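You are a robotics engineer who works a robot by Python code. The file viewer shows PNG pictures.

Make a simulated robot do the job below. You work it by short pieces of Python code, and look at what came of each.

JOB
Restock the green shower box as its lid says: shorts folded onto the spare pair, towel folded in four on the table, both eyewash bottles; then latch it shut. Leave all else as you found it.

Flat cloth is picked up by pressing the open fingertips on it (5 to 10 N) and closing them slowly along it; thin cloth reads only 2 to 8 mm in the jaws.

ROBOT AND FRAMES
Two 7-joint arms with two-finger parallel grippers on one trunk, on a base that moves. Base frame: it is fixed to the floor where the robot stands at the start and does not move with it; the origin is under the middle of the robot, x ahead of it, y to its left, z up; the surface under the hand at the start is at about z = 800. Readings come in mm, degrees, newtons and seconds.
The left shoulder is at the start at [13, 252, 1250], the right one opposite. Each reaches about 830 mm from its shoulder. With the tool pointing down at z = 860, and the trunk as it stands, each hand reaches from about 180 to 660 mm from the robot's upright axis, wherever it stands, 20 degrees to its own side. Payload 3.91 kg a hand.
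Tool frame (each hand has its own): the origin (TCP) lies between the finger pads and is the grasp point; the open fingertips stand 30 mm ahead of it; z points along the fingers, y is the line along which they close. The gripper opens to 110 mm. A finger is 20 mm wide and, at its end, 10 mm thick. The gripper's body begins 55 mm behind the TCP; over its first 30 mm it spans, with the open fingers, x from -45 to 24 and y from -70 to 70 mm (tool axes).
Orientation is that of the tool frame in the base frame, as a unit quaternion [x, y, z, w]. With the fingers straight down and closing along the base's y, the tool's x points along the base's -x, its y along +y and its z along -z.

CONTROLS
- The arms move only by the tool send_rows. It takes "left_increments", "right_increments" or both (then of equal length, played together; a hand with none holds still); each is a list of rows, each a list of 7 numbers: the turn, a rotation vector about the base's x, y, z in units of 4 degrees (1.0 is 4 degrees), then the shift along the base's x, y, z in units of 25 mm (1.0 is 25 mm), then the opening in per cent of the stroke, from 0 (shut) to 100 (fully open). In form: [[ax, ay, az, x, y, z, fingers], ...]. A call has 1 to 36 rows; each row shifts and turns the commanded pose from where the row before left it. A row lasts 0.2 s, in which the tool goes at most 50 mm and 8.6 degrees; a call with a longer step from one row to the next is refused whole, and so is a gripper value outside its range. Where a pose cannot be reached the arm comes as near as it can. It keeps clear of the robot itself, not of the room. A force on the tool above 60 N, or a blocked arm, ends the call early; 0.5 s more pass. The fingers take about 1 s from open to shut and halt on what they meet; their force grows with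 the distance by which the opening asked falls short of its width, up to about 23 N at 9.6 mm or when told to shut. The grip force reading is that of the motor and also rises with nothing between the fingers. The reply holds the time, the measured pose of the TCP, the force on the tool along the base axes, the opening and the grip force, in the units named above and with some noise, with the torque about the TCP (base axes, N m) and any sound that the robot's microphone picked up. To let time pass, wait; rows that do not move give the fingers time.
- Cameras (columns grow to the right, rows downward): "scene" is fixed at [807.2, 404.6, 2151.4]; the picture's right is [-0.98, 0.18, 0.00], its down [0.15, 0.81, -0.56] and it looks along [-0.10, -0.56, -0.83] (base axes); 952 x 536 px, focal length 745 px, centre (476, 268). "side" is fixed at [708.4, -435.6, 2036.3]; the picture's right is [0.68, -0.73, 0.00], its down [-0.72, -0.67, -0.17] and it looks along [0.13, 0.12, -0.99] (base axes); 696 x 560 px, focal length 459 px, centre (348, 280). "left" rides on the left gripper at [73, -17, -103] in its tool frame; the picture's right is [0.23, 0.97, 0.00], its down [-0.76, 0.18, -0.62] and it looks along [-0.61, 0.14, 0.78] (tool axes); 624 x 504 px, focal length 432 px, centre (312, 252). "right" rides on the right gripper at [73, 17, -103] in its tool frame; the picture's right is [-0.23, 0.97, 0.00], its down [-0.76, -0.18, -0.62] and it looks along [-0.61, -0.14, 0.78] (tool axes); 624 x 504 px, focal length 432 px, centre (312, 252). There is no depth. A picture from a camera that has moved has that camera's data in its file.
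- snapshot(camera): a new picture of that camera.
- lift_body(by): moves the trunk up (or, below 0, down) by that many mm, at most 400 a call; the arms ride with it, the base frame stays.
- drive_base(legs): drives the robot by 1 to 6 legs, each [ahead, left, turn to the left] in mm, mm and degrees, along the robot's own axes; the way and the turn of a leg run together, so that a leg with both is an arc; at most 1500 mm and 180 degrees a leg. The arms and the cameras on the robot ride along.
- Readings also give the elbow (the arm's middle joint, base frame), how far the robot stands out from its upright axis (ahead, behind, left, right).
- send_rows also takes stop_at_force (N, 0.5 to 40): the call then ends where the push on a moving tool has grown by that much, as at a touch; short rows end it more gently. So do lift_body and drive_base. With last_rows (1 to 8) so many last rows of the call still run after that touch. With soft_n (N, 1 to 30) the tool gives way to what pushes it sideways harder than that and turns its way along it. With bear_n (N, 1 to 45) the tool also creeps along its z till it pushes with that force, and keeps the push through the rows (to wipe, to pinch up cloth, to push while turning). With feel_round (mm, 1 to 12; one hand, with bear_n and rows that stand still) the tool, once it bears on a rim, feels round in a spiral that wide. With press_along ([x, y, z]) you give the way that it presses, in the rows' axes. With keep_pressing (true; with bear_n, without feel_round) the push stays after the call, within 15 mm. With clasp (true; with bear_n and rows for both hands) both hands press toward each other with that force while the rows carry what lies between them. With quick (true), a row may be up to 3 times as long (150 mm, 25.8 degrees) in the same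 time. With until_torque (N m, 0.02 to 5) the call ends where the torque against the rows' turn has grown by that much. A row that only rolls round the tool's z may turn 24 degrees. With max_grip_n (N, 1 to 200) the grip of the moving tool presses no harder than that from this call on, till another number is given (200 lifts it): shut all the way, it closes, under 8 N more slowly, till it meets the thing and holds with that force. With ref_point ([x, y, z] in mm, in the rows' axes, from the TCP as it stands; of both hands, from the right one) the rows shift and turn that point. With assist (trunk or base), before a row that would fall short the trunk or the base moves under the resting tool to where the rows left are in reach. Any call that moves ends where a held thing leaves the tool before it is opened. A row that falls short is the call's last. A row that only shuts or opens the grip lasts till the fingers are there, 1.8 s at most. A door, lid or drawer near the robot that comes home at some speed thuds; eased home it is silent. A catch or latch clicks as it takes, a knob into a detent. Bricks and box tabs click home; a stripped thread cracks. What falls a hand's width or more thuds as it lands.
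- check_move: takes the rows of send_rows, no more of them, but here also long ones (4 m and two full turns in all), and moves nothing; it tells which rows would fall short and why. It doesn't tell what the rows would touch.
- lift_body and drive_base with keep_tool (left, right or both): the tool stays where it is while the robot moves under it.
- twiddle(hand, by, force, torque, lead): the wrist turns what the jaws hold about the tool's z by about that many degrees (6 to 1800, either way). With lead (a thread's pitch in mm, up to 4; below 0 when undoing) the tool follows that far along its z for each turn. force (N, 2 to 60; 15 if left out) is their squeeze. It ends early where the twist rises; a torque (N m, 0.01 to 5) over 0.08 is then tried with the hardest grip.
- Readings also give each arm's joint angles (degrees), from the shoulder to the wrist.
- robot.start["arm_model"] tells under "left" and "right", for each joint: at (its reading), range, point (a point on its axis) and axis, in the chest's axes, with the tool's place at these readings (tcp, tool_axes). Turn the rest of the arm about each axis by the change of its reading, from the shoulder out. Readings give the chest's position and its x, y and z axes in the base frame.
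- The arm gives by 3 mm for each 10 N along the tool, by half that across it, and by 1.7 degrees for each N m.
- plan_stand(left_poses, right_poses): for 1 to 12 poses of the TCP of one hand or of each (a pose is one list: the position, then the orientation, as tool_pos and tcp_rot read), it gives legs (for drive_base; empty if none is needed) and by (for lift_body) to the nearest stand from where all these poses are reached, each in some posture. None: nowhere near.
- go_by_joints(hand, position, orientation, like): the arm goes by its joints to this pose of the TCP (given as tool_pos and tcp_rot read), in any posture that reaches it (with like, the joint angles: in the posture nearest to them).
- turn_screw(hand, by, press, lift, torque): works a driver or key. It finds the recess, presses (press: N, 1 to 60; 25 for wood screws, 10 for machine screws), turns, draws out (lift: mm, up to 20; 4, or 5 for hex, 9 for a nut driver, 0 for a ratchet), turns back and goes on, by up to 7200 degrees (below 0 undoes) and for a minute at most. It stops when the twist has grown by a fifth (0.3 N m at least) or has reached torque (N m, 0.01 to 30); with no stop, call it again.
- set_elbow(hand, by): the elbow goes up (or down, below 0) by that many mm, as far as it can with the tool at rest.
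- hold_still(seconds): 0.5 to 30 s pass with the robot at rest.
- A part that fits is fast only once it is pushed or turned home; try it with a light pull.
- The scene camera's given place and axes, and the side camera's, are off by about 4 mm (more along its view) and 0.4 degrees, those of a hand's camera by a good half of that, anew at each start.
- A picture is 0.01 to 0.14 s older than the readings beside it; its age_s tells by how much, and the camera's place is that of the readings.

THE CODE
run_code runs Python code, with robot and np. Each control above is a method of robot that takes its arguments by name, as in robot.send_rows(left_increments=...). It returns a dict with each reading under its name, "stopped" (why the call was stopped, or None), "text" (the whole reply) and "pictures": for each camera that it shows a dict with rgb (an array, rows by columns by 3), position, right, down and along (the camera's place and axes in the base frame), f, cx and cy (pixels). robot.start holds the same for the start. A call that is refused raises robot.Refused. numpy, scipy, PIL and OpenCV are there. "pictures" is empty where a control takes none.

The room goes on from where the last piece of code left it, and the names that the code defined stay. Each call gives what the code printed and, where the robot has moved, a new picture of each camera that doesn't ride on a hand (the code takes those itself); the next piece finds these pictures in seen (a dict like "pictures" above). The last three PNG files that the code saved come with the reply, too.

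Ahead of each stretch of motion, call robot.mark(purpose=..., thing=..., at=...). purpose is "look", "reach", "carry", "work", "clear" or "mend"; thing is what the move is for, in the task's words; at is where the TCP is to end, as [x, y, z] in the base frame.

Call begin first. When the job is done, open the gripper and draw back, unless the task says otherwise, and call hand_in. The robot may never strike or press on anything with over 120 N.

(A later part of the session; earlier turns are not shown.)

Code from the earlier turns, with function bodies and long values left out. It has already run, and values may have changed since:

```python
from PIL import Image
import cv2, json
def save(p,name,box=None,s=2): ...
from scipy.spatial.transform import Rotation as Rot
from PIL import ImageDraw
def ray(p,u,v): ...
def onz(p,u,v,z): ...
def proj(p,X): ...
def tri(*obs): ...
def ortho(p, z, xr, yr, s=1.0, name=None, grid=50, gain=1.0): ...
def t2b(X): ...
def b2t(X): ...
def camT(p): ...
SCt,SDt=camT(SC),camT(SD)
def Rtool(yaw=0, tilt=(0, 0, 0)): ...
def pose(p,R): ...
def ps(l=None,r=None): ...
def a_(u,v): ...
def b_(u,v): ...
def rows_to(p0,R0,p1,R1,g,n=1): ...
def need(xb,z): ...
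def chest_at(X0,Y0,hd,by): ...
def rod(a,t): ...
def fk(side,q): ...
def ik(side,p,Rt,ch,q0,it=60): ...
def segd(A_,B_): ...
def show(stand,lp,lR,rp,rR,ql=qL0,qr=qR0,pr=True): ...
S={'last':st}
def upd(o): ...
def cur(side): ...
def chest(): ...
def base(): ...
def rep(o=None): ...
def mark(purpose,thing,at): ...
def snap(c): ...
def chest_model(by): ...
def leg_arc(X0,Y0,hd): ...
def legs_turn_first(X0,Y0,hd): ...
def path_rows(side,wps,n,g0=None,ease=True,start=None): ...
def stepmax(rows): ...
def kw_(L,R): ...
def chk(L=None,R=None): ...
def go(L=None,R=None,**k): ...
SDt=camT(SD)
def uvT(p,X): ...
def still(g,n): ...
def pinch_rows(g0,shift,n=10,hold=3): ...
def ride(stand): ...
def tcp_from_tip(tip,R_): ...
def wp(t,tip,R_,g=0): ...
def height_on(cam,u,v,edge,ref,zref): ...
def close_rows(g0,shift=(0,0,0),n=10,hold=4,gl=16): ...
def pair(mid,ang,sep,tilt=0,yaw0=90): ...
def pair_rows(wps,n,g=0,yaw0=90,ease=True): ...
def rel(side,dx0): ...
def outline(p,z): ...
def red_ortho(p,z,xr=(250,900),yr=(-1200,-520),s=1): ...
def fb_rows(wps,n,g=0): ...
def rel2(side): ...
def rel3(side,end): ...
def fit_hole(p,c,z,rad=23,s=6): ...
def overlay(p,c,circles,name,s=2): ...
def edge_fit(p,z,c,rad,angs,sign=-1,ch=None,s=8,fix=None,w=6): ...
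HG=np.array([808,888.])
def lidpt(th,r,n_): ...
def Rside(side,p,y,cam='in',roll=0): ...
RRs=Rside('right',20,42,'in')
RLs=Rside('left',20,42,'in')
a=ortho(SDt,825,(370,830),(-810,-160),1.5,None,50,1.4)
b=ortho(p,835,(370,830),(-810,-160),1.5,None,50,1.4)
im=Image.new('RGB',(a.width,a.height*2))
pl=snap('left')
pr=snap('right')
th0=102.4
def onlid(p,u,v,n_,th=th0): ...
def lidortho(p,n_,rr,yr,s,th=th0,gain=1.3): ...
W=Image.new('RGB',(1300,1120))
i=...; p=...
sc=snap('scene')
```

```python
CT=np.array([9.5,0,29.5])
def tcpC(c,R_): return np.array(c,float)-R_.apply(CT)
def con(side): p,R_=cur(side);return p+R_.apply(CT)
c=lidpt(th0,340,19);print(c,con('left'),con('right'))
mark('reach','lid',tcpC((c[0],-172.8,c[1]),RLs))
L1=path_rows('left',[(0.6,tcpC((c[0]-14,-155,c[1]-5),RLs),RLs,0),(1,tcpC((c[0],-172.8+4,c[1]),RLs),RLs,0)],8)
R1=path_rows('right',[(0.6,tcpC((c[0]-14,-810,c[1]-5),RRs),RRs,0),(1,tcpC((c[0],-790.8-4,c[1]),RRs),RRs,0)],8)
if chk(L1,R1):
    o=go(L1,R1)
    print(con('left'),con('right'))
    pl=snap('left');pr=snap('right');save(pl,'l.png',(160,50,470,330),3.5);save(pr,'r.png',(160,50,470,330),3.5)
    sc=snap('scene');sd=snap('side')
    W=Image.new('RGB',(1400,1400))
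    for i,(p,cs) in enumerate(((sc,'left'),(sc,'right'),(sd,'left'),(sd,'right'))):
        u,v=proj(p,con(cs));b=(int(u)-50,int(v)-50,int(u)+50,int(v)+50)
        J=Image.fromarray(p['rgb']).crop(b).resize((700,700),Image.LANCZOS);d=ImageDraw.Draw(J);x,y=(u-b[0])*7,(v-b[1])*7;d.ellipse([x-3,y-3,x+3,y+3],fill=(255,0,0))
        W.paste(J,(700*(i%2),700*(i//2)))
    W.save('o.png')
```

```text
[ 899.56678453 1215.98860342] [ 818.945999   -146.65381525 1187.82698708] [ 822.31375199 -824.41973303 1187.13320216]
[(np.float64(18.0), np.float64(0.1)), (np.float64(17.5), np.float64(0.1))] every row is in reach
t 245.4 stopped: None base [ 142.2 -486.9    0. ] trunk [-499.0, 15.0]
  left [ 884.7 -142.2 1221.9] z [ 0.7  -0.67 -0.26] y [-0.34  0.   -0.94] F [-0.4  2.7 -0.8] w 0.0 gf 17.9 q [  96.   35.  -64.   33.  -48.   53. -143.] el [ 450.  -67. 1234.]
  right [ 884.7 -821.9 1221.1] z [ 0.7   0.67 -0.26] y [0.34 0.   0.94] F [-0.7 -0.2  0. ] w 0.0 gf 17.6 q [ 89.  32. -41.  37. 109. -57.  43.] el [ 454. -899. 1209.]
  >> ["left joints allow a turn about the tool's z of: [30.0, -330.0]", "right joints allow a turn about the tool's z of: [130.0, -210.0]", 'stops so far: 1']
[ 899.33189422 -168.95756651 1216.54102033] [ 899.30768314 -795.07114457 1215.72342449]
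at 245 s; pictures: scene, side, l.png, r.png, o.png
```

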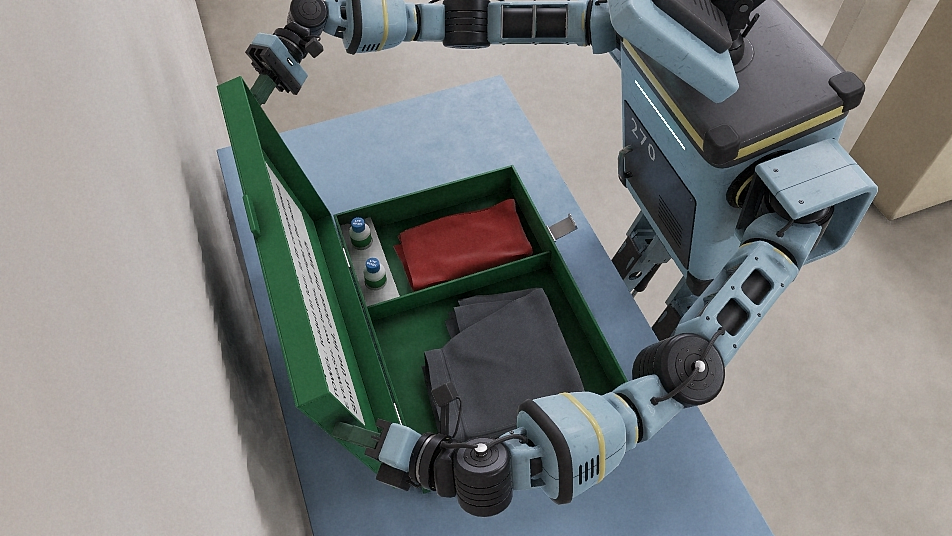

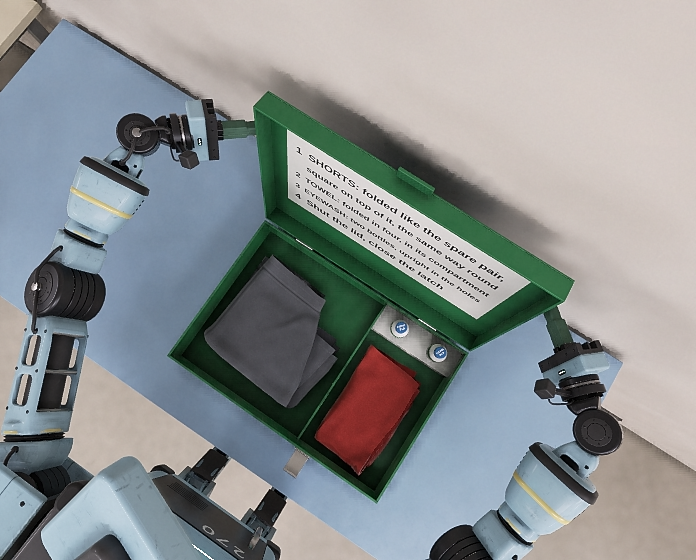

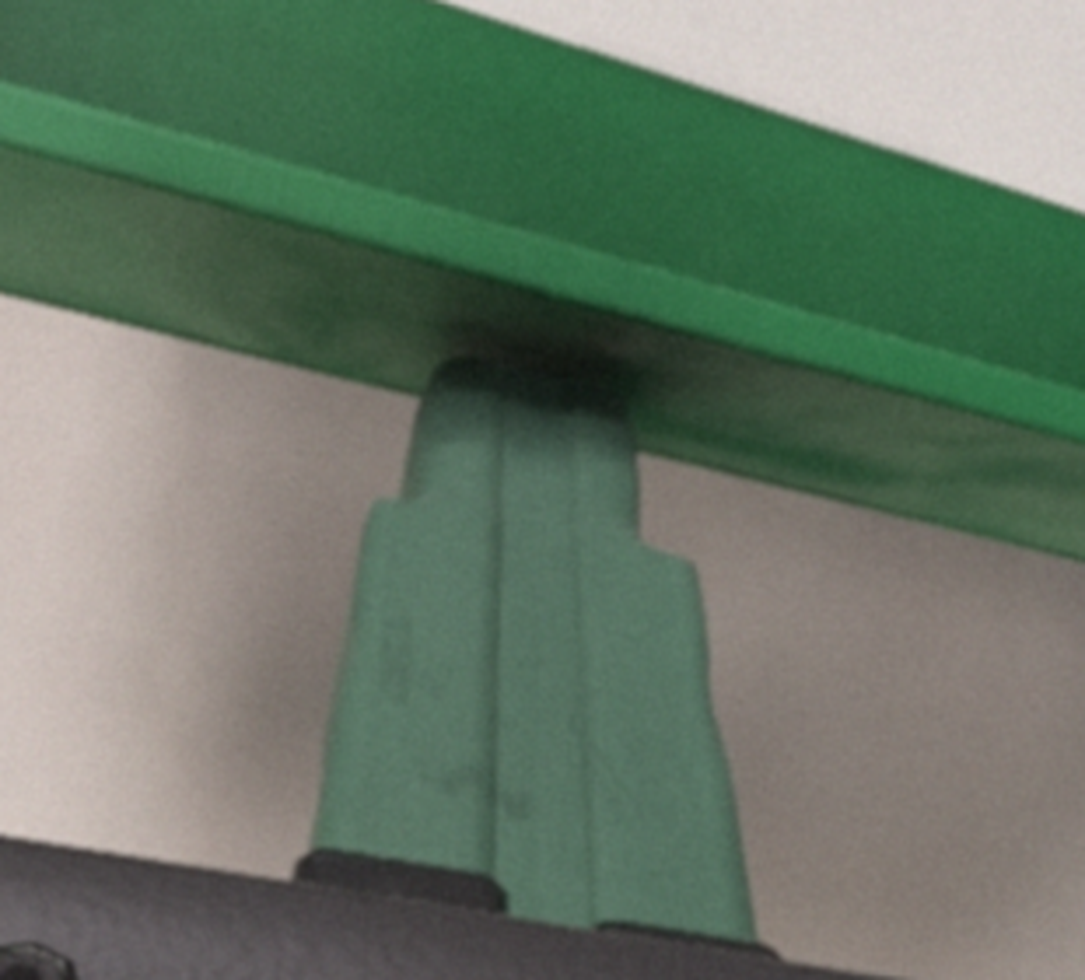

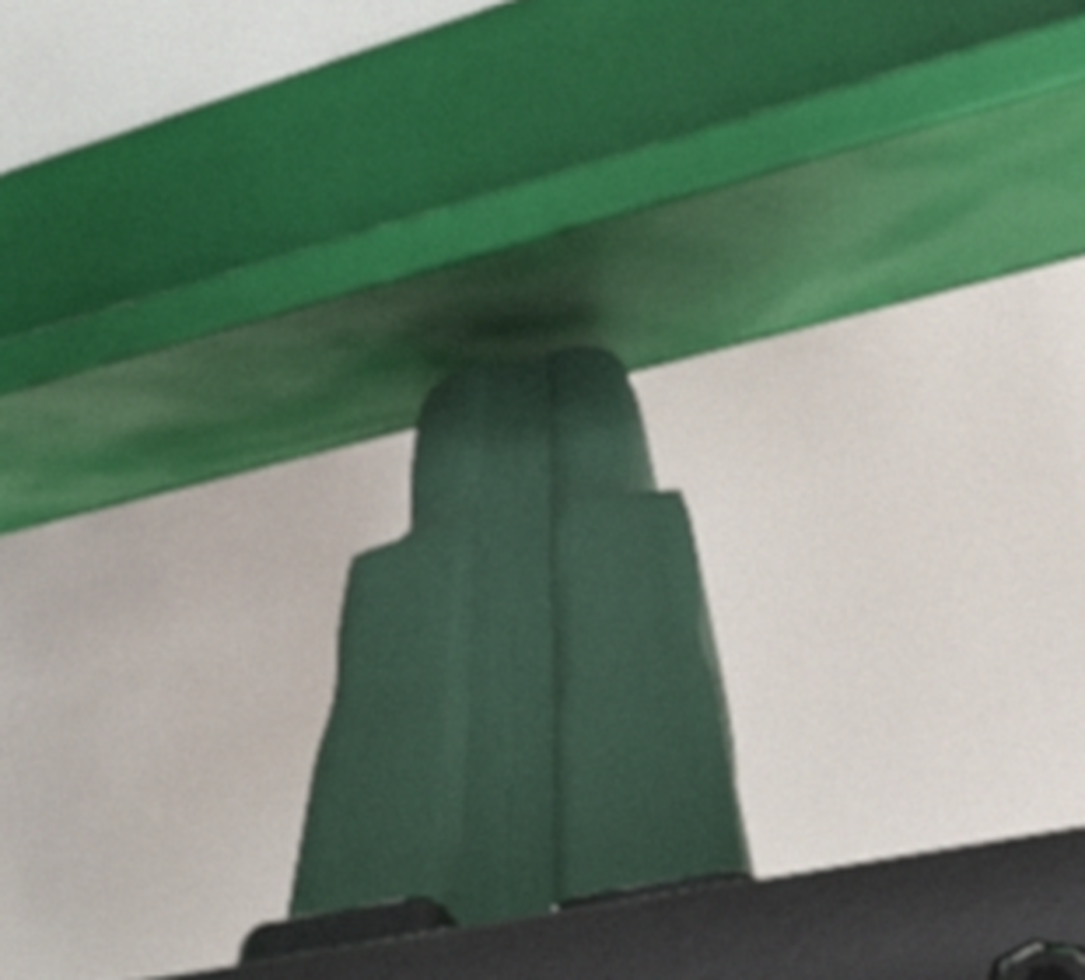

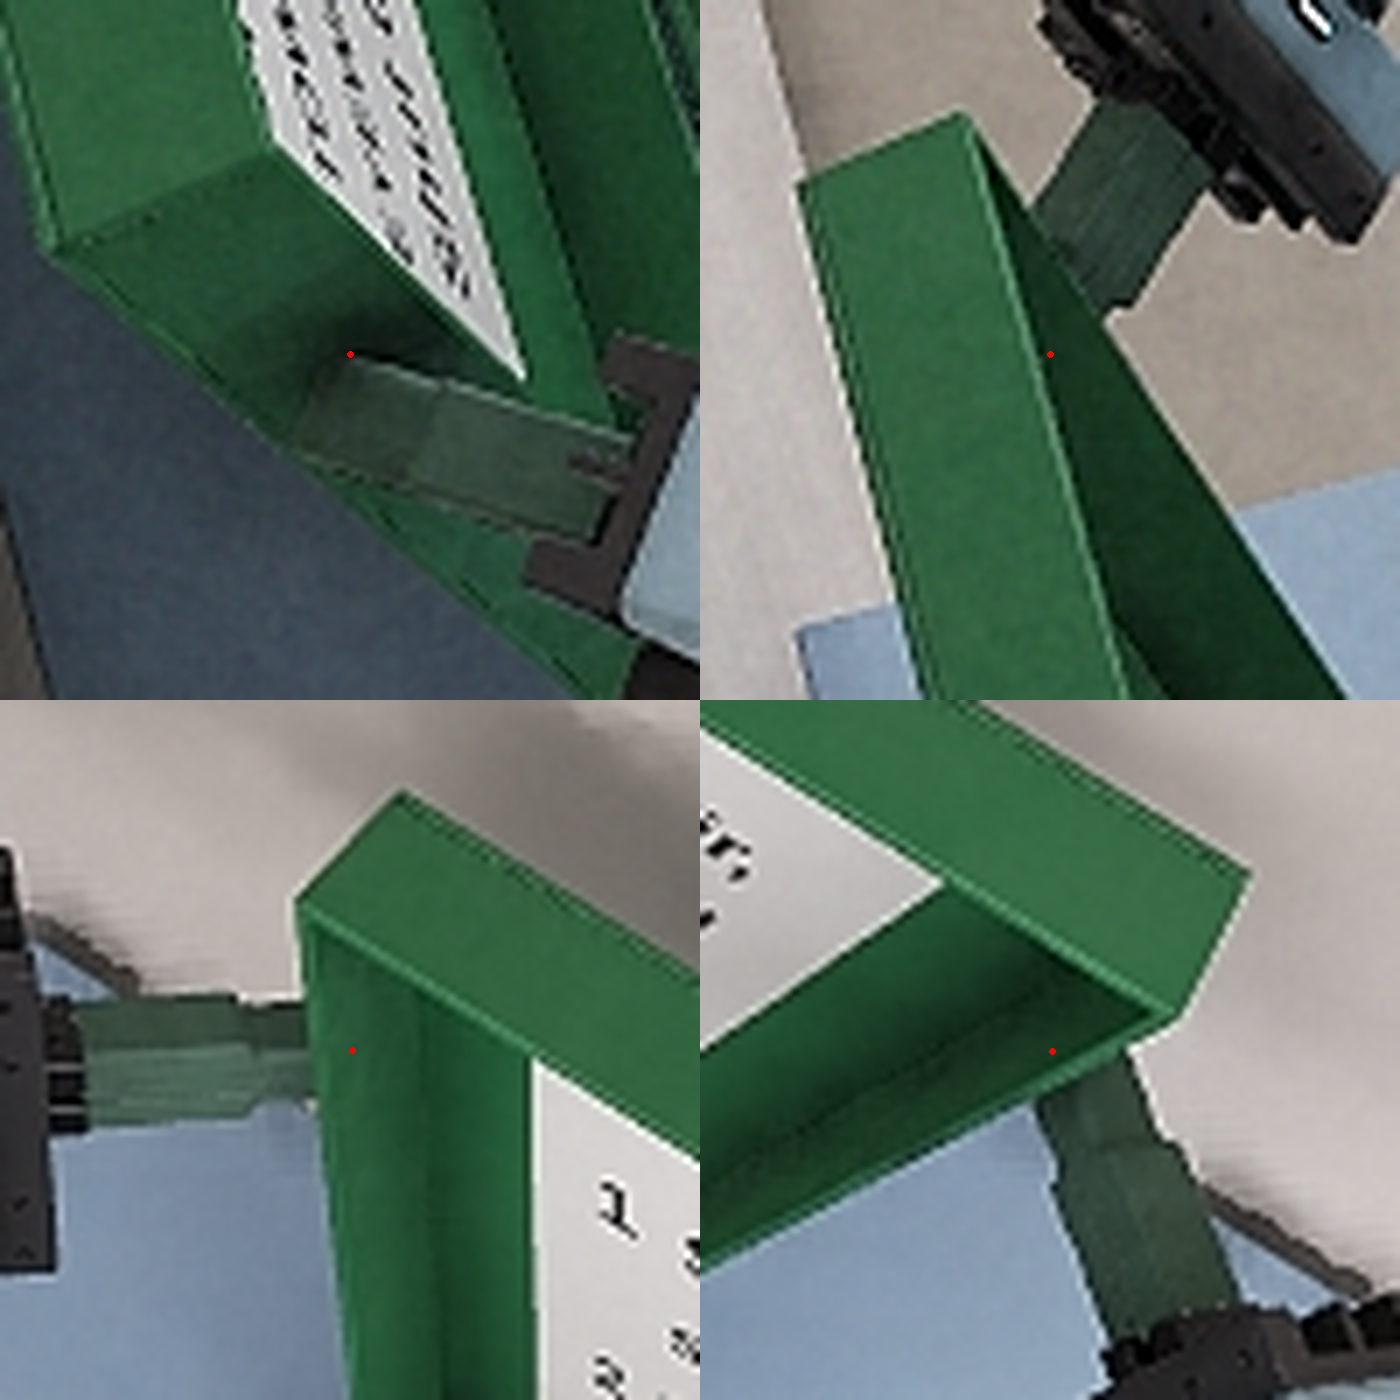

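```python
def refpt(): return [float(x) for x in t2b((con('left')+con('right'))/2-cur('right')[0])]
mark('work','lid',tcpC((468,-172.8,907),Rside('left',55,42,'in')))
o=go(still(0,4),still(0,4),bear_n=15,clasp=True,ref_point=refpt())
print(con('left'),con('right'))
pl=snap('left');pr=snap('right');save(pl,'l.png',(160,50,470,330),2.5);save(pr,'r.png',(160,50,470,330),2.5)
```

```text
t 246.3 stopped: None base [ 142.2 -486.9    0. ] trunk [-499.0, 15.0]
  left [ 884.1 -143.3 1221.4] z [ 0.71 -0.66 -0.26] y [-0.34 -0.   -0.94] F [-0.5 16.7 -0.8] w 0.0 gf 18.5 q [  95.   36.  -64.   36.  -49.   51. -141.] el [ 446.  -61. 1232.]
  right [ 885.2 -819.7 1223.3] z [ 0.71  0.66 -0.26] y [0.34 0.   0.94] F [ -0.8 -13.9   0.1] w 0.0 gf 18.2 q [ 88.  33. -42.  39. 108. -56.  45.] el [ 452. -901. 1207.]
  >> ["left joints allow a turn about the tool's z of: [30.0, -330.0]", "right joints allow a turn about the tool's z of: [130.0, -210.0]", 'stops so far: 1']
[ 899.21946108 -169.79007821 1215.98693184] [ 900.15961985 -793.15229964 1217.81417649]
at 246 s; pictures: scene, side, l.png, r.png
```

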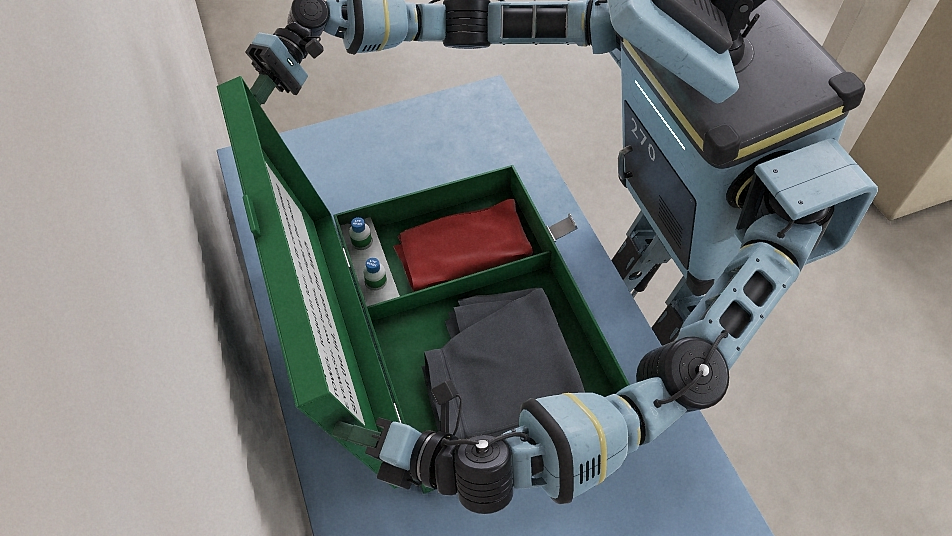

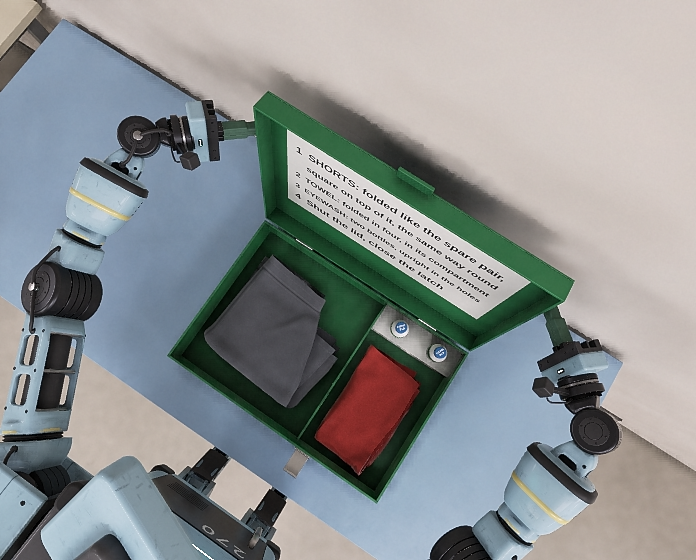

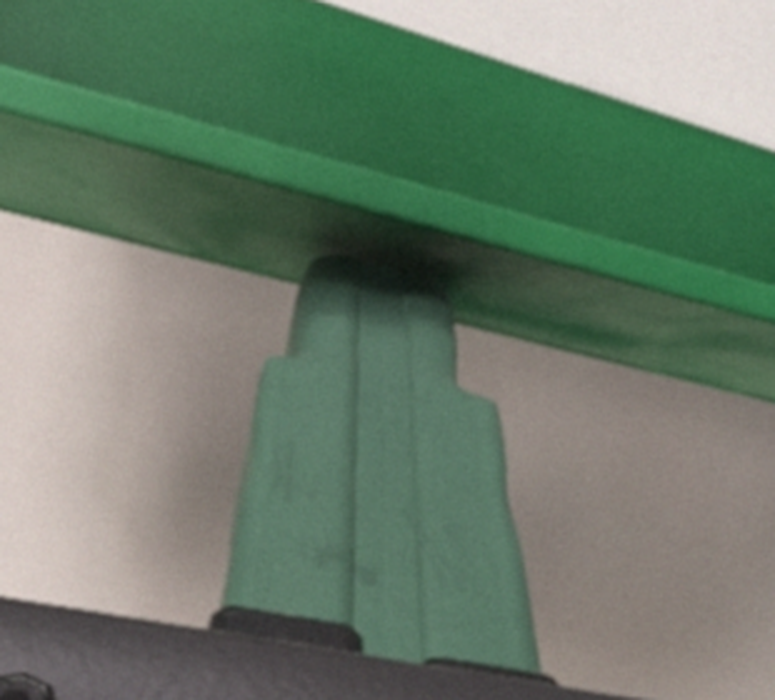

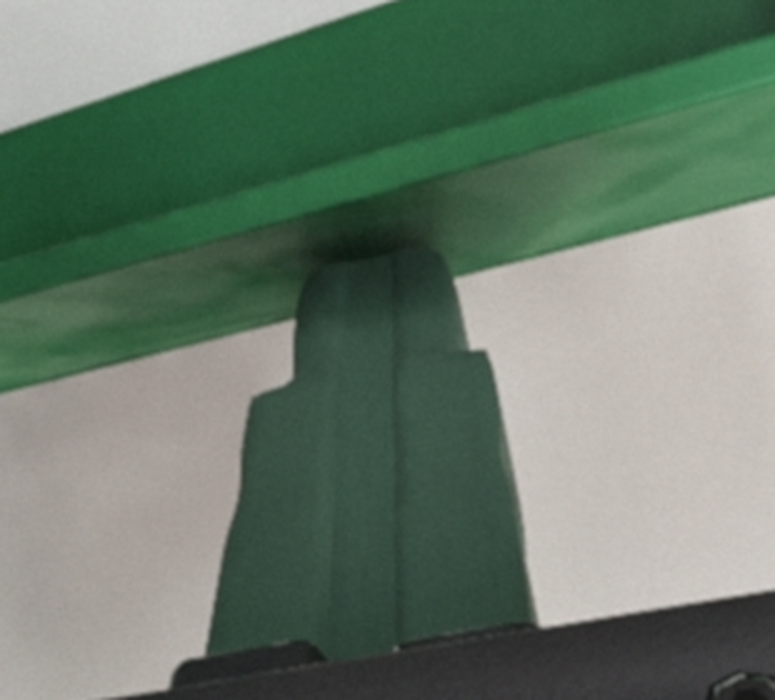

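```python
def swing_rows(dths,dp_per):
    m=(con('left')+con('right'))/2;v=m[[0,2]]-HG;rad=np.linalg.norm(v);a=np.arctan2(v[1],-v[0])
    rows=[];P=m.copy();Lr=[];Rr=[];st={s:cur(s) for s in('left','right')};cs={s:con(s) for s in st}
    for dth in dths:
        a-=np.radians(dth);Q=np.array([HG[0]-rad*np.cos(a),m[1],HG[1]+rad*np.sin(a)]);dR=Rot.from_euler('y',dth*dp_per,degrees=True)
        rows+=rows_to(P,Rot.identity(),Q,dR,0)
        for s,out in(('left',Lr),('right',Rr)):
            p0,R0=st[s];R1=dR*R0;cs[s]=cs[s]+Q-P;p1=tcpC(cs[s],R1);out+=rows_to(p0,R0,p1,R1,0);st[s]=(p1,R1)
        P=Q
    print('radius',round(rad,1),'end',P.round(1))
    return rows,Lr,Rr
def eased(total,n): u=np.linspace(0,1,n+1);return np.diff(0.4*u+0.6*(3*u**2-2*u**3))*total
rows,Lr,Rr=swing_rows(np.full(30,102.4/30),35/102.4);ok=chk(Lr,Rr)
rows,Lr,Rr=swing_rows(eased(32,13),35/102.4)
if ok:
    o=go(rows,rows,bear_n=16,clasp=True,ref_point=refpt())
    print(con('left'),con('right'))
    pl=snap('left');pr=snap('right');save(pl,'l.png',s=1.5);save(pr,'r.png',s=1.5)
```

```text
radius 341.4 end [ 467.1 -481.5  906.9]
[(np.float64(20.3), np.float64(1.2)), (np.float64(20.3), np.float64(1.2))] every row is in reach
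radius 341.4 end [ 711.5 -481.5 1215.5]
t 249.4 stopped: None base [ 142.2 -486.9    0. ] trunk [-499.0, 15.0]
  left [ 697.  -191.7 1221.6] z [ 0.64 -0.67 -0.38] y [-0.51 -0.   -0.86] F [-0.2  2.5 -0.9] w 0.0 gf 17.7 q [ 95.  70. -75. 102. -66.  35. -94.] el [ 302.   68. 1241.]
  right [ 696.8 -771.7 1222.8] z [ 0.64  0.67 -0.38] y [ 0.51 -0.    0.86] F [-0.8 -0.3 -0.1] w 0.0 gf 18.0 q [ 72.  64. -44. 103.  99. -46.  95.] el [  319. -1029.  1185.]
  >> ["left joints allow a turn about the tool's z of: [80.0, -310.0]", "right joints allow a turn about the tool's z of: [80.0, -260.0]", 'stops so far: 1']
[ 710.46826659 -218.5250189  1213.68721664] [ 710.30443509 -744.9252888  1214.8198841 ]
at 249 s; pictures: scene, side, l.png, r.png
```

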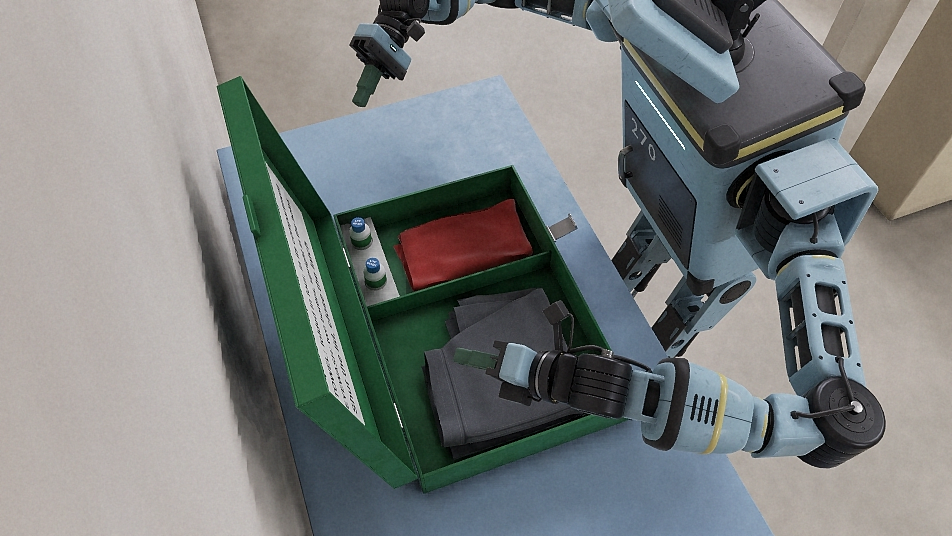

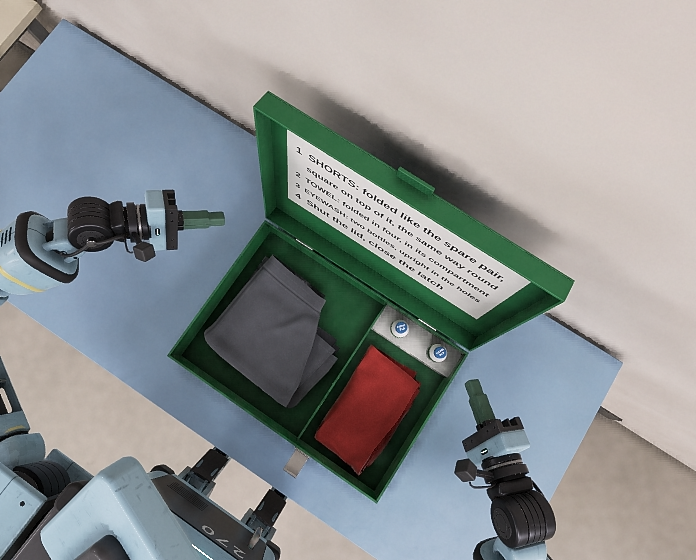

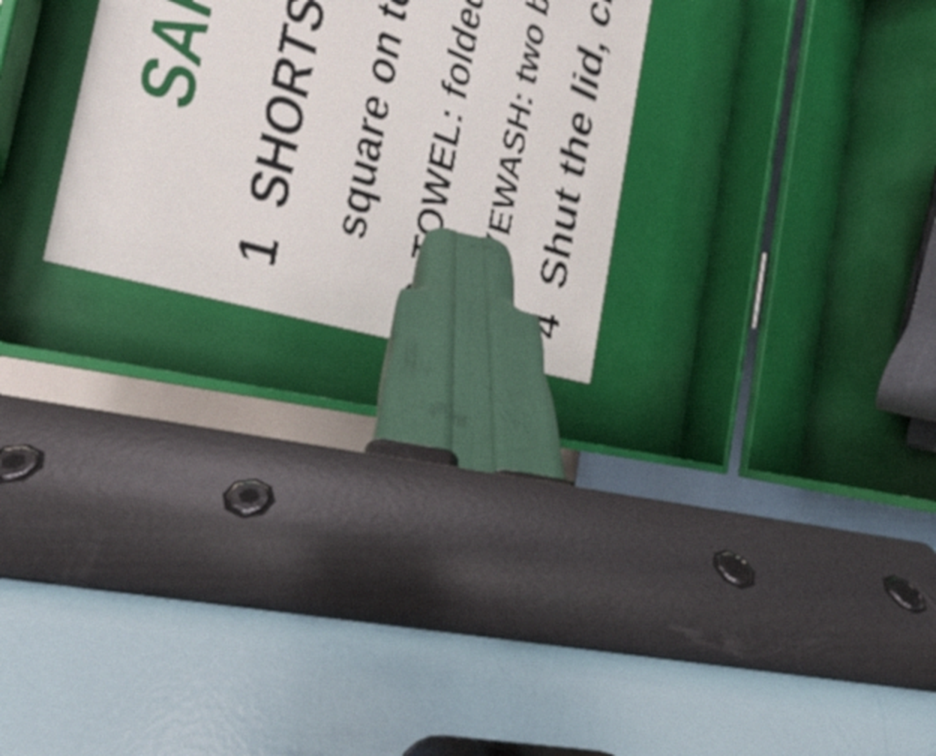

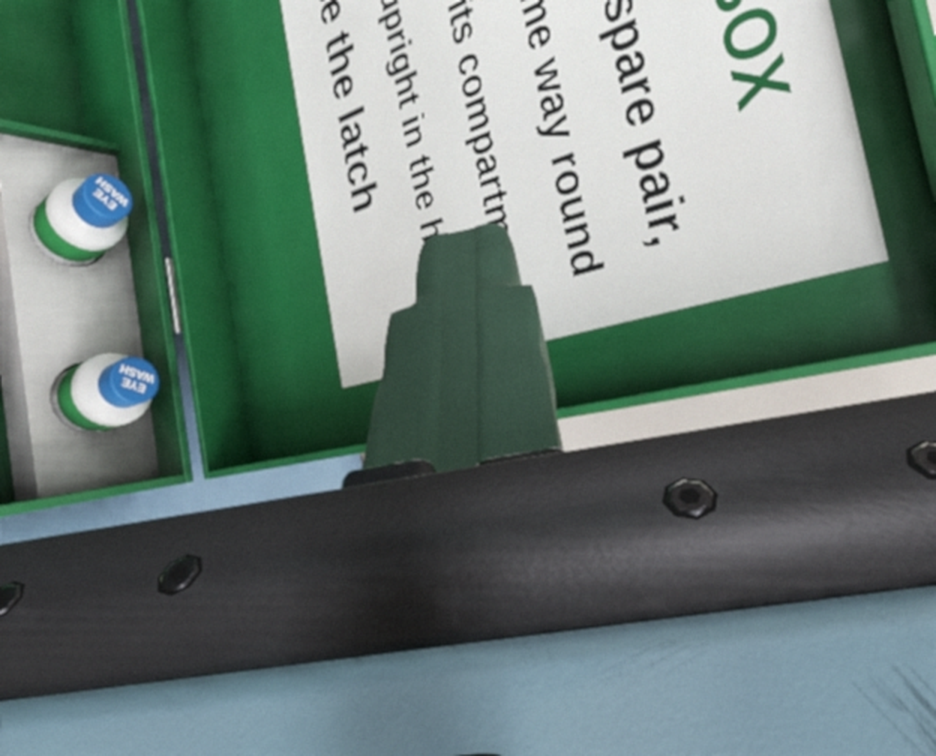

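```python
sc2=snap('scene');sd2=snap('side')
def shift(a,b,box):
    A=a['rgb'][box[1]:box[3],box[0]:box[2]].astype(np.float32).mean(-1);B=b['rgb'][box[1]:box[3],box[0]:box[2]].astype(np.float32).mean(-1)
    w=np.eye(2,3,dtype=np.float32);_,w=cv2.findTransformECC(A,B,w,cv2.MOTION_TRANSLATION);return w[:,2].round(2)
print('tab',shift(SDt,sd2,(390,155,445,205)),shift(sd,sd2,(390,155,445,205)),'latch',shift(SDt,sd2,(275,440,320,485)),shift(sd,sd2,(275,440,320,485)))
print(o['text'])
W=Image.new('RGB',(1400,900))
W.paste(Image.fromarray(sc2['rgb']).crop((280,370,450,510)).resize((680,560),Image.LANCZOS),(0,0))
W.paste(Image.fromarray(sd2['rgb']).crop((370,145,470,225)).resize((700,560),Image.LANCZOS),(690,0));W.save('o.png')
save(pr,'r.png',(60,120,200,360),5);save(pl,'l.png',(440,120,580,360),5)
```

```text
tab [-0.04 -0.  ] [0.02 0.01] latch [-0.86 -0.21] [-0.08  0.08]
clock: 249.4
left_tool_pos: [719.5, -70.3, 1221.6]
left_tcp_rot: [-0.508, 0.657, -0.536, 0.152]
left_wrist_force: [-0.6, 2.4, -0.9]
left_moment: [-0.18, -0.12, -0.2]
left_grip_width: 0.0
left_grip_force: 17.7
left_joint angles: [95.4, 70.1, -75.3, 101.9, -65.7, 35.2, -93.9]
left_elbow: [286.0, 118.0, 1240.9]
right_tool_pos: [818.0, -641.8, 1222.8]
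right_tcp_rot: [0.39, 0.734, 0.553, 0.059]
right_wrist_force: [-0.7, -0.4, -0.1]
right_moment: [0.06, -0.09, -0.04]
right_grip_width: 0.0
right_grip_force: 18.0
right_joint angles: [71.6, 63.9, -43.5, 103.3, 98.9, -46.1, 94.6]
right_elbow: [489.2, -960.1, 1184.9]
left joints allow a turn about the tool's z of: [80.0, -310.0]
right joints allow a turn about the tool's z of: [80.0, -260.0]
trunk travel left (down, up): [-499.0, 15.0]
robot x, y, heading: [223.0, -455.6, 9.8]
stands out: [580.0, 280.0, 620.0, 620.0]
chest position: [223.1, -456.2, 1250.4]
chest axes: [[0.9676, 0.1694, -0.1871], [-0.1725, 0.985, 0.0], [0.1842, 0.0323, 0.9823]]
stops so far: 1
at 249 s; pictures: o.png, r.png, l.png
```

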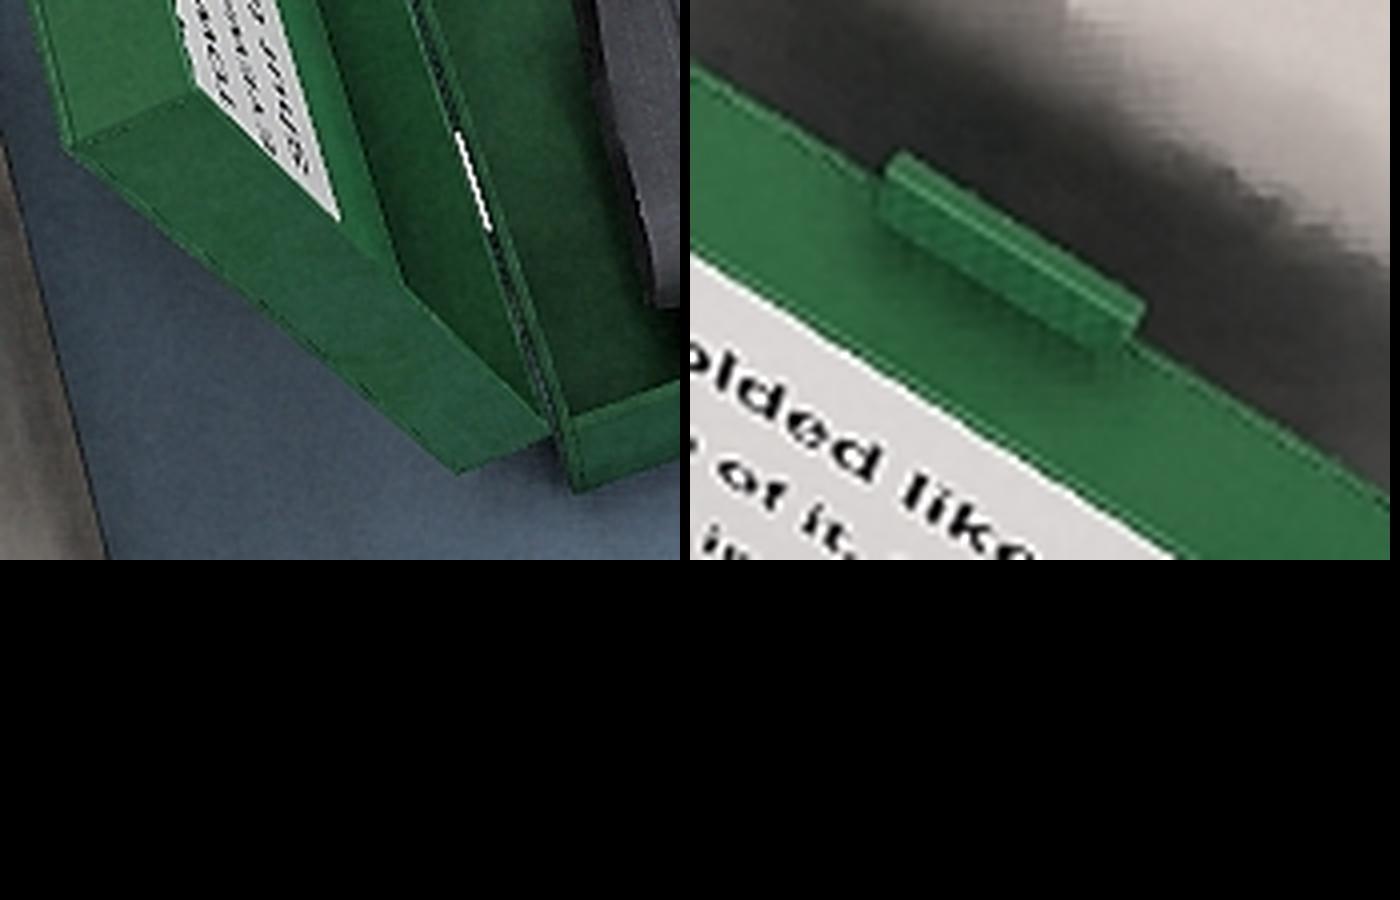

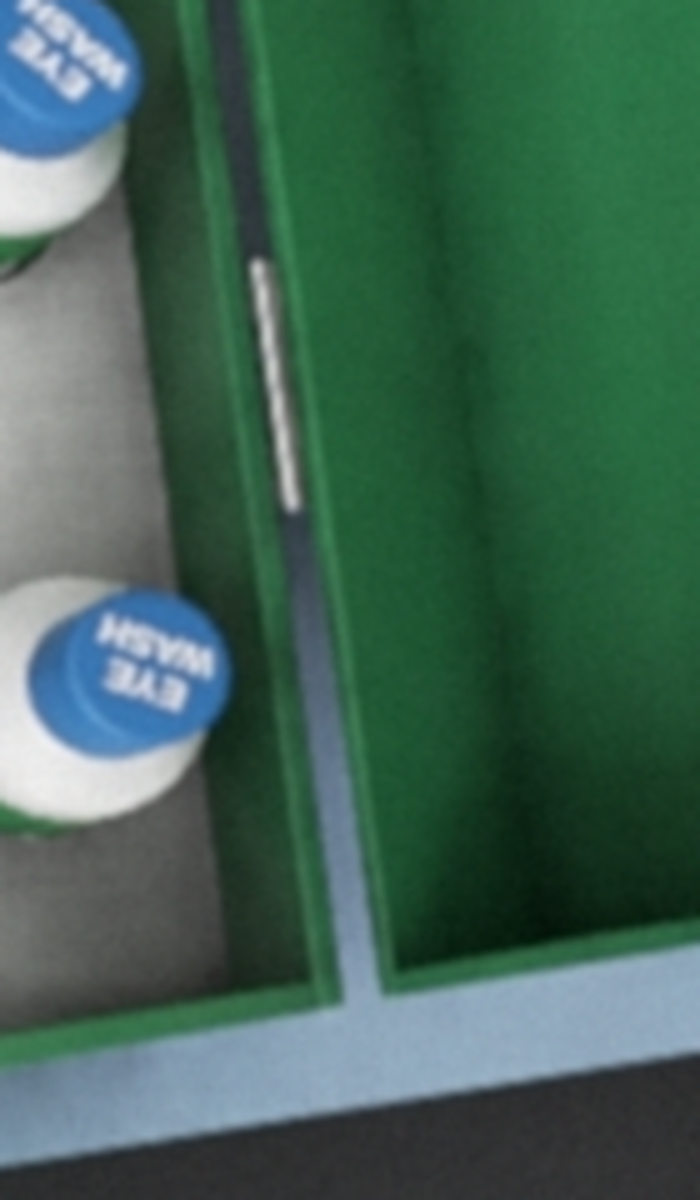

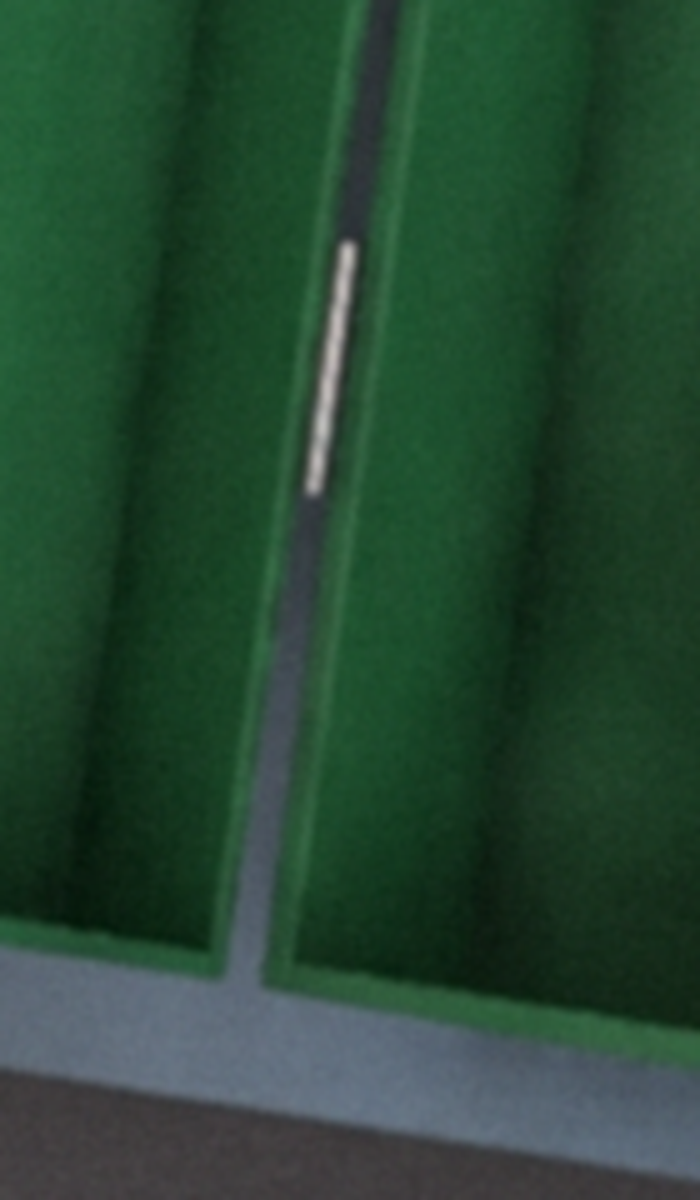

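```python
YW=-171.5
def cage(th,al,w,r=330,s=25,clr=0,yaw=0,cam=1):
    """left TCP pose: far pad on the lid's top/side edge"""
    t=np.radians(th);a=np.radians(al);N=np.array([np.sin(t),0,np.cos(t)]);U=np.array([-np.cos(t),0,np.sin(t)]);Y=np.array([0,1.,0])
    c=lidpt(th,r,44.5);B=np.array([c[0],YW,c[1]])
    ry=np.radians(yaw);I=-Y*np.cos(ry)-U*np.sin(ry);U2=U*np.cos(ry)-Y*np.sin(ry)
    d=np.sin(a)*N+np.cos(a)*I;e=np.cos(a)*N-np.sin(a)*I;x=cam*U2
    R_=Rot.from_matrix(np.c_[x,np.cross(d,x),d])
    return B+(s-30)*d+(clr-w/2)*e,R_
ch=chest();
for cam in(1,-1):
  for r in(330,300):
    q=np.array(S['last']['left_joint angles']);print(cam,r)
    for th,al,yaw in((102.4,50,0),(95,42,0),(85,27,0),(75,12,0),(65,3,0),(50,0,8),(35,0,15),(20,0,22),(4,0,28)):
        p,R_=cage(th,al,56,r=r,yaw=yaw,cam=cam);q,ep,er,P=ik('left',p,R_,ch,q,150);print('  ',th,al,p.round(),q.round(),round(ep),round(er),'el',P[3].round())
```

```text
1 330
   102.4 50 [ 901. -190. 1205.] [ 94.  34. -72.  41. -36.  38. -62.] 0 0 el [ 450.  -70. 1220.]
   95 42 [ 857. -187. 1215.] [ 88.  42. -65.  53. -31.  42. -72.] 0 0 el [ 423.  -34. 1199.]
   85 27 [ 796. -180. 1218.] [ 82.  45. -56.  55. -24.  59. -87.] 0 0 el [ 403.  -15. 1180.]
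   75 12 [ 738. -172. 1211.] [ 79.  47. -53.  55. -22.  77. -98.] 0 0 el [ 393.   -7. 1173.]
   65 3 [ 683. -168. 1194.] [  74.   52.  -51.   63.  -22.   83. -108.] 0 0 el [ 367.   14. 1163.]
   50 0 [ 608. -167. 1152.] [  60.   67.  -47.   87.  -22.   72. -125.] 0 0 el [ 285.   64. 1165.]
   35 0 [ 546. -167. 1092.] [  40.   81.  -44.  103.  -14.   57. -155.] 0 0 el [ 215.   90. 1193.]
   20 0 [ 502. -167. 1017.] [ -11.   68.    1.  109.  -27.   51. -171.] 0 0 el [ 143.   73. 1119.]
   4 0 [ 478. -167.  928.] [  -3.   16.   28.  101.  -72.   85. -171.] 0 0 el [ 109. -130.  934.]
1 300
   102.4 50 [ 895. -190. 1176.] [ 90.  36. -72.  44. -34.  36. -65.] 0 0 el [ 444.  -62. 1203.]
   95 42 [ 854. -187. 1185.] [ 84.  42. -64.  53. -29.  41. -76.] 0 0 el [ 420.  -33. 1183.]
   85 27 [ 799. -180. 1188.] [ 79.  44. -56.  53. -24.  60. -90.] 0 0 el [ 405.  -21. 1167.]
   75 12 [ 746. -172. 1182.] [  78.   45.  -54.   50.  -22.   79. -101.] 0 0 el [ 401.  -18. 1163.]
   65 3 [ 696. -168. 1167.] [  74.   49.  -52.   57.  -23.   86. -111.] 0 0 el [3.790e+02 1.000e+00 1.155e+03]
   50 0 [ 627. -167. 1129.] [  60.   63.  -49.   81.  -24.   74. -127.] 0 0 el [ 303.   52. 1151.]
   35 0 [ 571. -167. 1074.] [  42.   75.  -44.   97.  -19.   59. -153.] 0 0 el [ 235.   80. 1165.]
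   20 0 [ 530. -167. 1007.] [   3.   67.  -11.  103.  -27.   52. -171.] 0 0 el [ 170.   69. 1109.]
   4 0 [ 508. -167.  926.] [   1.   17.   26.   97.  -73.   84. -171.] 0 0 el [ 137. -125.  932.]
-1 330
   102.4 50 [ 901. -190. 1205.] [  77.   27.  -26.   51.  -90.   47. -171.] 9 51 el [ 449.  -94. 1152.]
   95 42 [ 857. -187. 1215.] [  69.   26.  -10.   60.  -90.   58. -171.] 8 60 el [ 434.  -96. 1113.]
   85 27 [ 796. -180. 1218.] [  66.   19.   11.   62.  -90.   82. -171.] 8 74 el [ 434. -120. 1091.]
   75 12 [ 738. -172. 1211.] [  66.   16.   23.   61.  -90.  104. -171.] 9 85 el [ 438. -134. 1090.]
   65 3 [ 683. -168. 1194.] [  65.   13.   30.   63.  -86.  114. -171.] 18 92 el [ 436. -144. 1080.]
   50 0 [ 608. -167. 1152.] [  56.   11.   34.   76.  -80.  114. -171.] 59 102 el [ 408. -152. 1037.]
   35 0 [ 546. -167. 1092.] [  48.    8.   42.   83.  -77.  114. -171.] 96 119 el [ 375. -168.  998.]
   20 0 [ 502. -167. 1017.] [  38.    6.   48.   83.  -77.  114. -171.] 111 145 el [ 329. -180.  963.]
   4 0 [ 478. -167.  928.] [   9.   -0.   45.  106.  -91.  107. -171.] 16 172 el [ 173. -216.  913.]
-1 300
   102.4 50 [ 895. -190. 1176.] [  73.   28.  -25.   54.  -90.   46. -171.] 9 52 el [ 440.  -92. 1132.]
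   95 42 [ 854. -187. 1185.] [  66.   25.   -8.   61.  -90.   57. -171.] 8 63 el [ 427.  -99. 1096.]
   85 27 [ 799. -180. 1188.] [  64.   18.   12.   60.  -90.   82. -171.] 8 78 el [ 429. -124. 1081.]
   75 12 [ 746. -172. 1182.] [  65.   16.   22.   57.  -90.  104. -171.] 10 89 el [ 435. -133. 1084.]
   65 3 [ 696. -168. 1167.] [  64.   14.   28.   59.  -88.  114. -171.] 13 97 el [ 431. -140. 1075.]
   50 0 [ 627. -167. 1129.] [  54.   13.   31.   73.  -83.  114. -171.] 42 108 el [ 400. -145. 1030.]
   35 0 [ 571. -167. 1074.] [  42.   10.   37.   88.  -83.  114. -171.] 50 123 el [ 348. -161.  980.]
   20 0 [ 530. -167. 1007.] [  21.    6.   40.  106.  -90.  111. -171.] 13 143 el [ 242. -182.  927.]
   4 0 [ 508. -167.  926.] [   6.    1.   40.  106.  -89.   92. -171.] 15 173 el [ 155. -212.  913.]
at 249 s; pictures: none, as the robot has not moved
```

```python
YWR=-791.8
def cageR(th,al,w,r=330,s=25,clr=0,yaw=0,cam=1):
    t=np.radians(th);a=np.radians(al);N=np.array([np.sin(t),0,np.cos(t)]);U=np.array([-np.cos(t),0,np.sin(t)]);Y=np.array([0,-1.,0])
    c=lidpt(th,r,44.5);B=np.array([c[0],YWR,c[1]])
    ry=np.radians(yaw);I=-Y*np.cos(ry)-U*np.sin(ry);U2=U*np.cos(ry)-Y*np.sin(ry)
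    d=np.sin(a)*N+np.cos(a)*I;e=np.cos(a)*N-np.sin(a)*I;x=cam*U2
    R_=Rot.from_matrix(np.c_[x,np.cross(d,x),d])
    return B+(s-30)*d+(clr-w/2)*e,R_
for r in(330,):
    q=np.array(S['last']['right_joint angles']);print(r,q)
    for th,al,yaw in((102.4,50,0),(95,42,0),(85,27,0),(75,12,0),(65,3,0),(50,0,8),(35,0,15),(20,0,22),(4,0,28)):
        p,R_=cageR(th,al,56,r=r,yaw=yaw);q,ep,er,P=ik('right',p,R_,ch,q,150);print('  ',th,al,p.round(),q.round(),round(ep),round(er),'el',P[3].round(),'wr',P[5].round())
# whole path through the robot's own check
pp,RP=cageR(102.4,50,62,s=-55,clr=8)
rows=path_rows('right',[(1,pp,RP,56)],12);st=(pp,RP)
for th,al,yaw in((102.4,50,0),(95,42,0),(85,27,0),(75,12,0),(65,3,0),(50,0,8),(35,0,15),(20,0,22),(4,0,28)):
    nx=cageR(th,al,56,yaw=yaw);rows+=rows_to(*st,*nx,50,2);st=nx
chk(None,rows);print(pp,cur('right')[0],np.degrees((RP*cur('right')[1].inv()).magnitude()))
print('tab',tri((sc2,200+310/6,60+1025/6),(sd2,370+(903-690)/7,145+152/7)),tri((sc2,200+335/6,60+1013/6),(sd2,370+(890-690)/7,145+168/7)),tri((sc2,200+361/6,60+1050/6),(sd2,370+(878-690)/7,145+212/7)),tri((sc2,200+258/6,60+816/6),(sd2,370+(1145-690)/7,145+303/7)))
```

```text
330 [ 71.6  63.9 -43.5 103.3  98.9 -46.1  94.6]
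   102.4 50 [ 901. -774. 1205.] [ 84.  30. -44.  44. 112. -44. 129.] 0 0 el [ 455. -888. 1183.] wr [ 759. -896. 1237.]
   95 42 [ 857. -777. 1215.] [ 77.  35. -37.  55. 119. -48. 120.] 0 0 el [ 430. -917. 1155.] wr [ 730. -918. 1226.]
   85 27 [ 796. -784. 1218.] [ 71.  38. -29.  58. 130. -64. 105.] 0 0 el [ 412. -932. 1135.] wr [ 710. -953. 1211.]
   75 12 [ 738. -791. 1211.] [ 69.  39. -26.  58. 135. -81.  93.] 0 0 el [ 402. -940. 1128.] wr [ 700. -977. 1201.]
   65 3 [ 683. -795. 1194.] [ 62.  43. -23.  66. 138. -88.  83.] 0 0 el [ 377. -957. 1112.] wr [ 674. -985. 1190.]
   50 0 [ 608. -797. 1152.] [ 42.  54. -15.  89. 137. -79.  70.] 0 0 el [  295. -1002.  1088.] wr [ 591. -985. 1172.]
   35 0 [ 546. -797. 1092.] [ 14.  58.   0. 105. 135. -68.  50.] 0 0 el [  204. -1022.  1073.] wr [ 506. -980. 1120.]
   20 0 [ 502. -796. 1017.] [ -7.  49.  12. 111. 129. -62.  28.] 0 0 el [ 127. -994. 1034.] wr [ 435. -973. 1041.]
   4 0 [ 478. -796.  928.] [-12.  33.  13. 103. 126. -66.  -0.] 0 0 el [  86. -928.  982.] wr [ 389. -964.  934.]
[(np.float64(46.3), np.float64(9.0))] every row is in reach
[ 844.29051747 -828.81792463 1217.90302992] [ 696.82320439 -771.66615956 1222.8       ] 78.71318518880891
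tab (array([ 941. , -448. , 1309.9]), [1.6, 1.6]) (array([ 934.8, -447.8, 1312. ]), [1.4, 1.4]) (array([ 931.9, -449.1, 1294.3]), [2.1, 2.1]) (array([ 940.9, -516.4, 1309.4]), [1.8, 1.8])
at 249 s; pictures: scene, side
```

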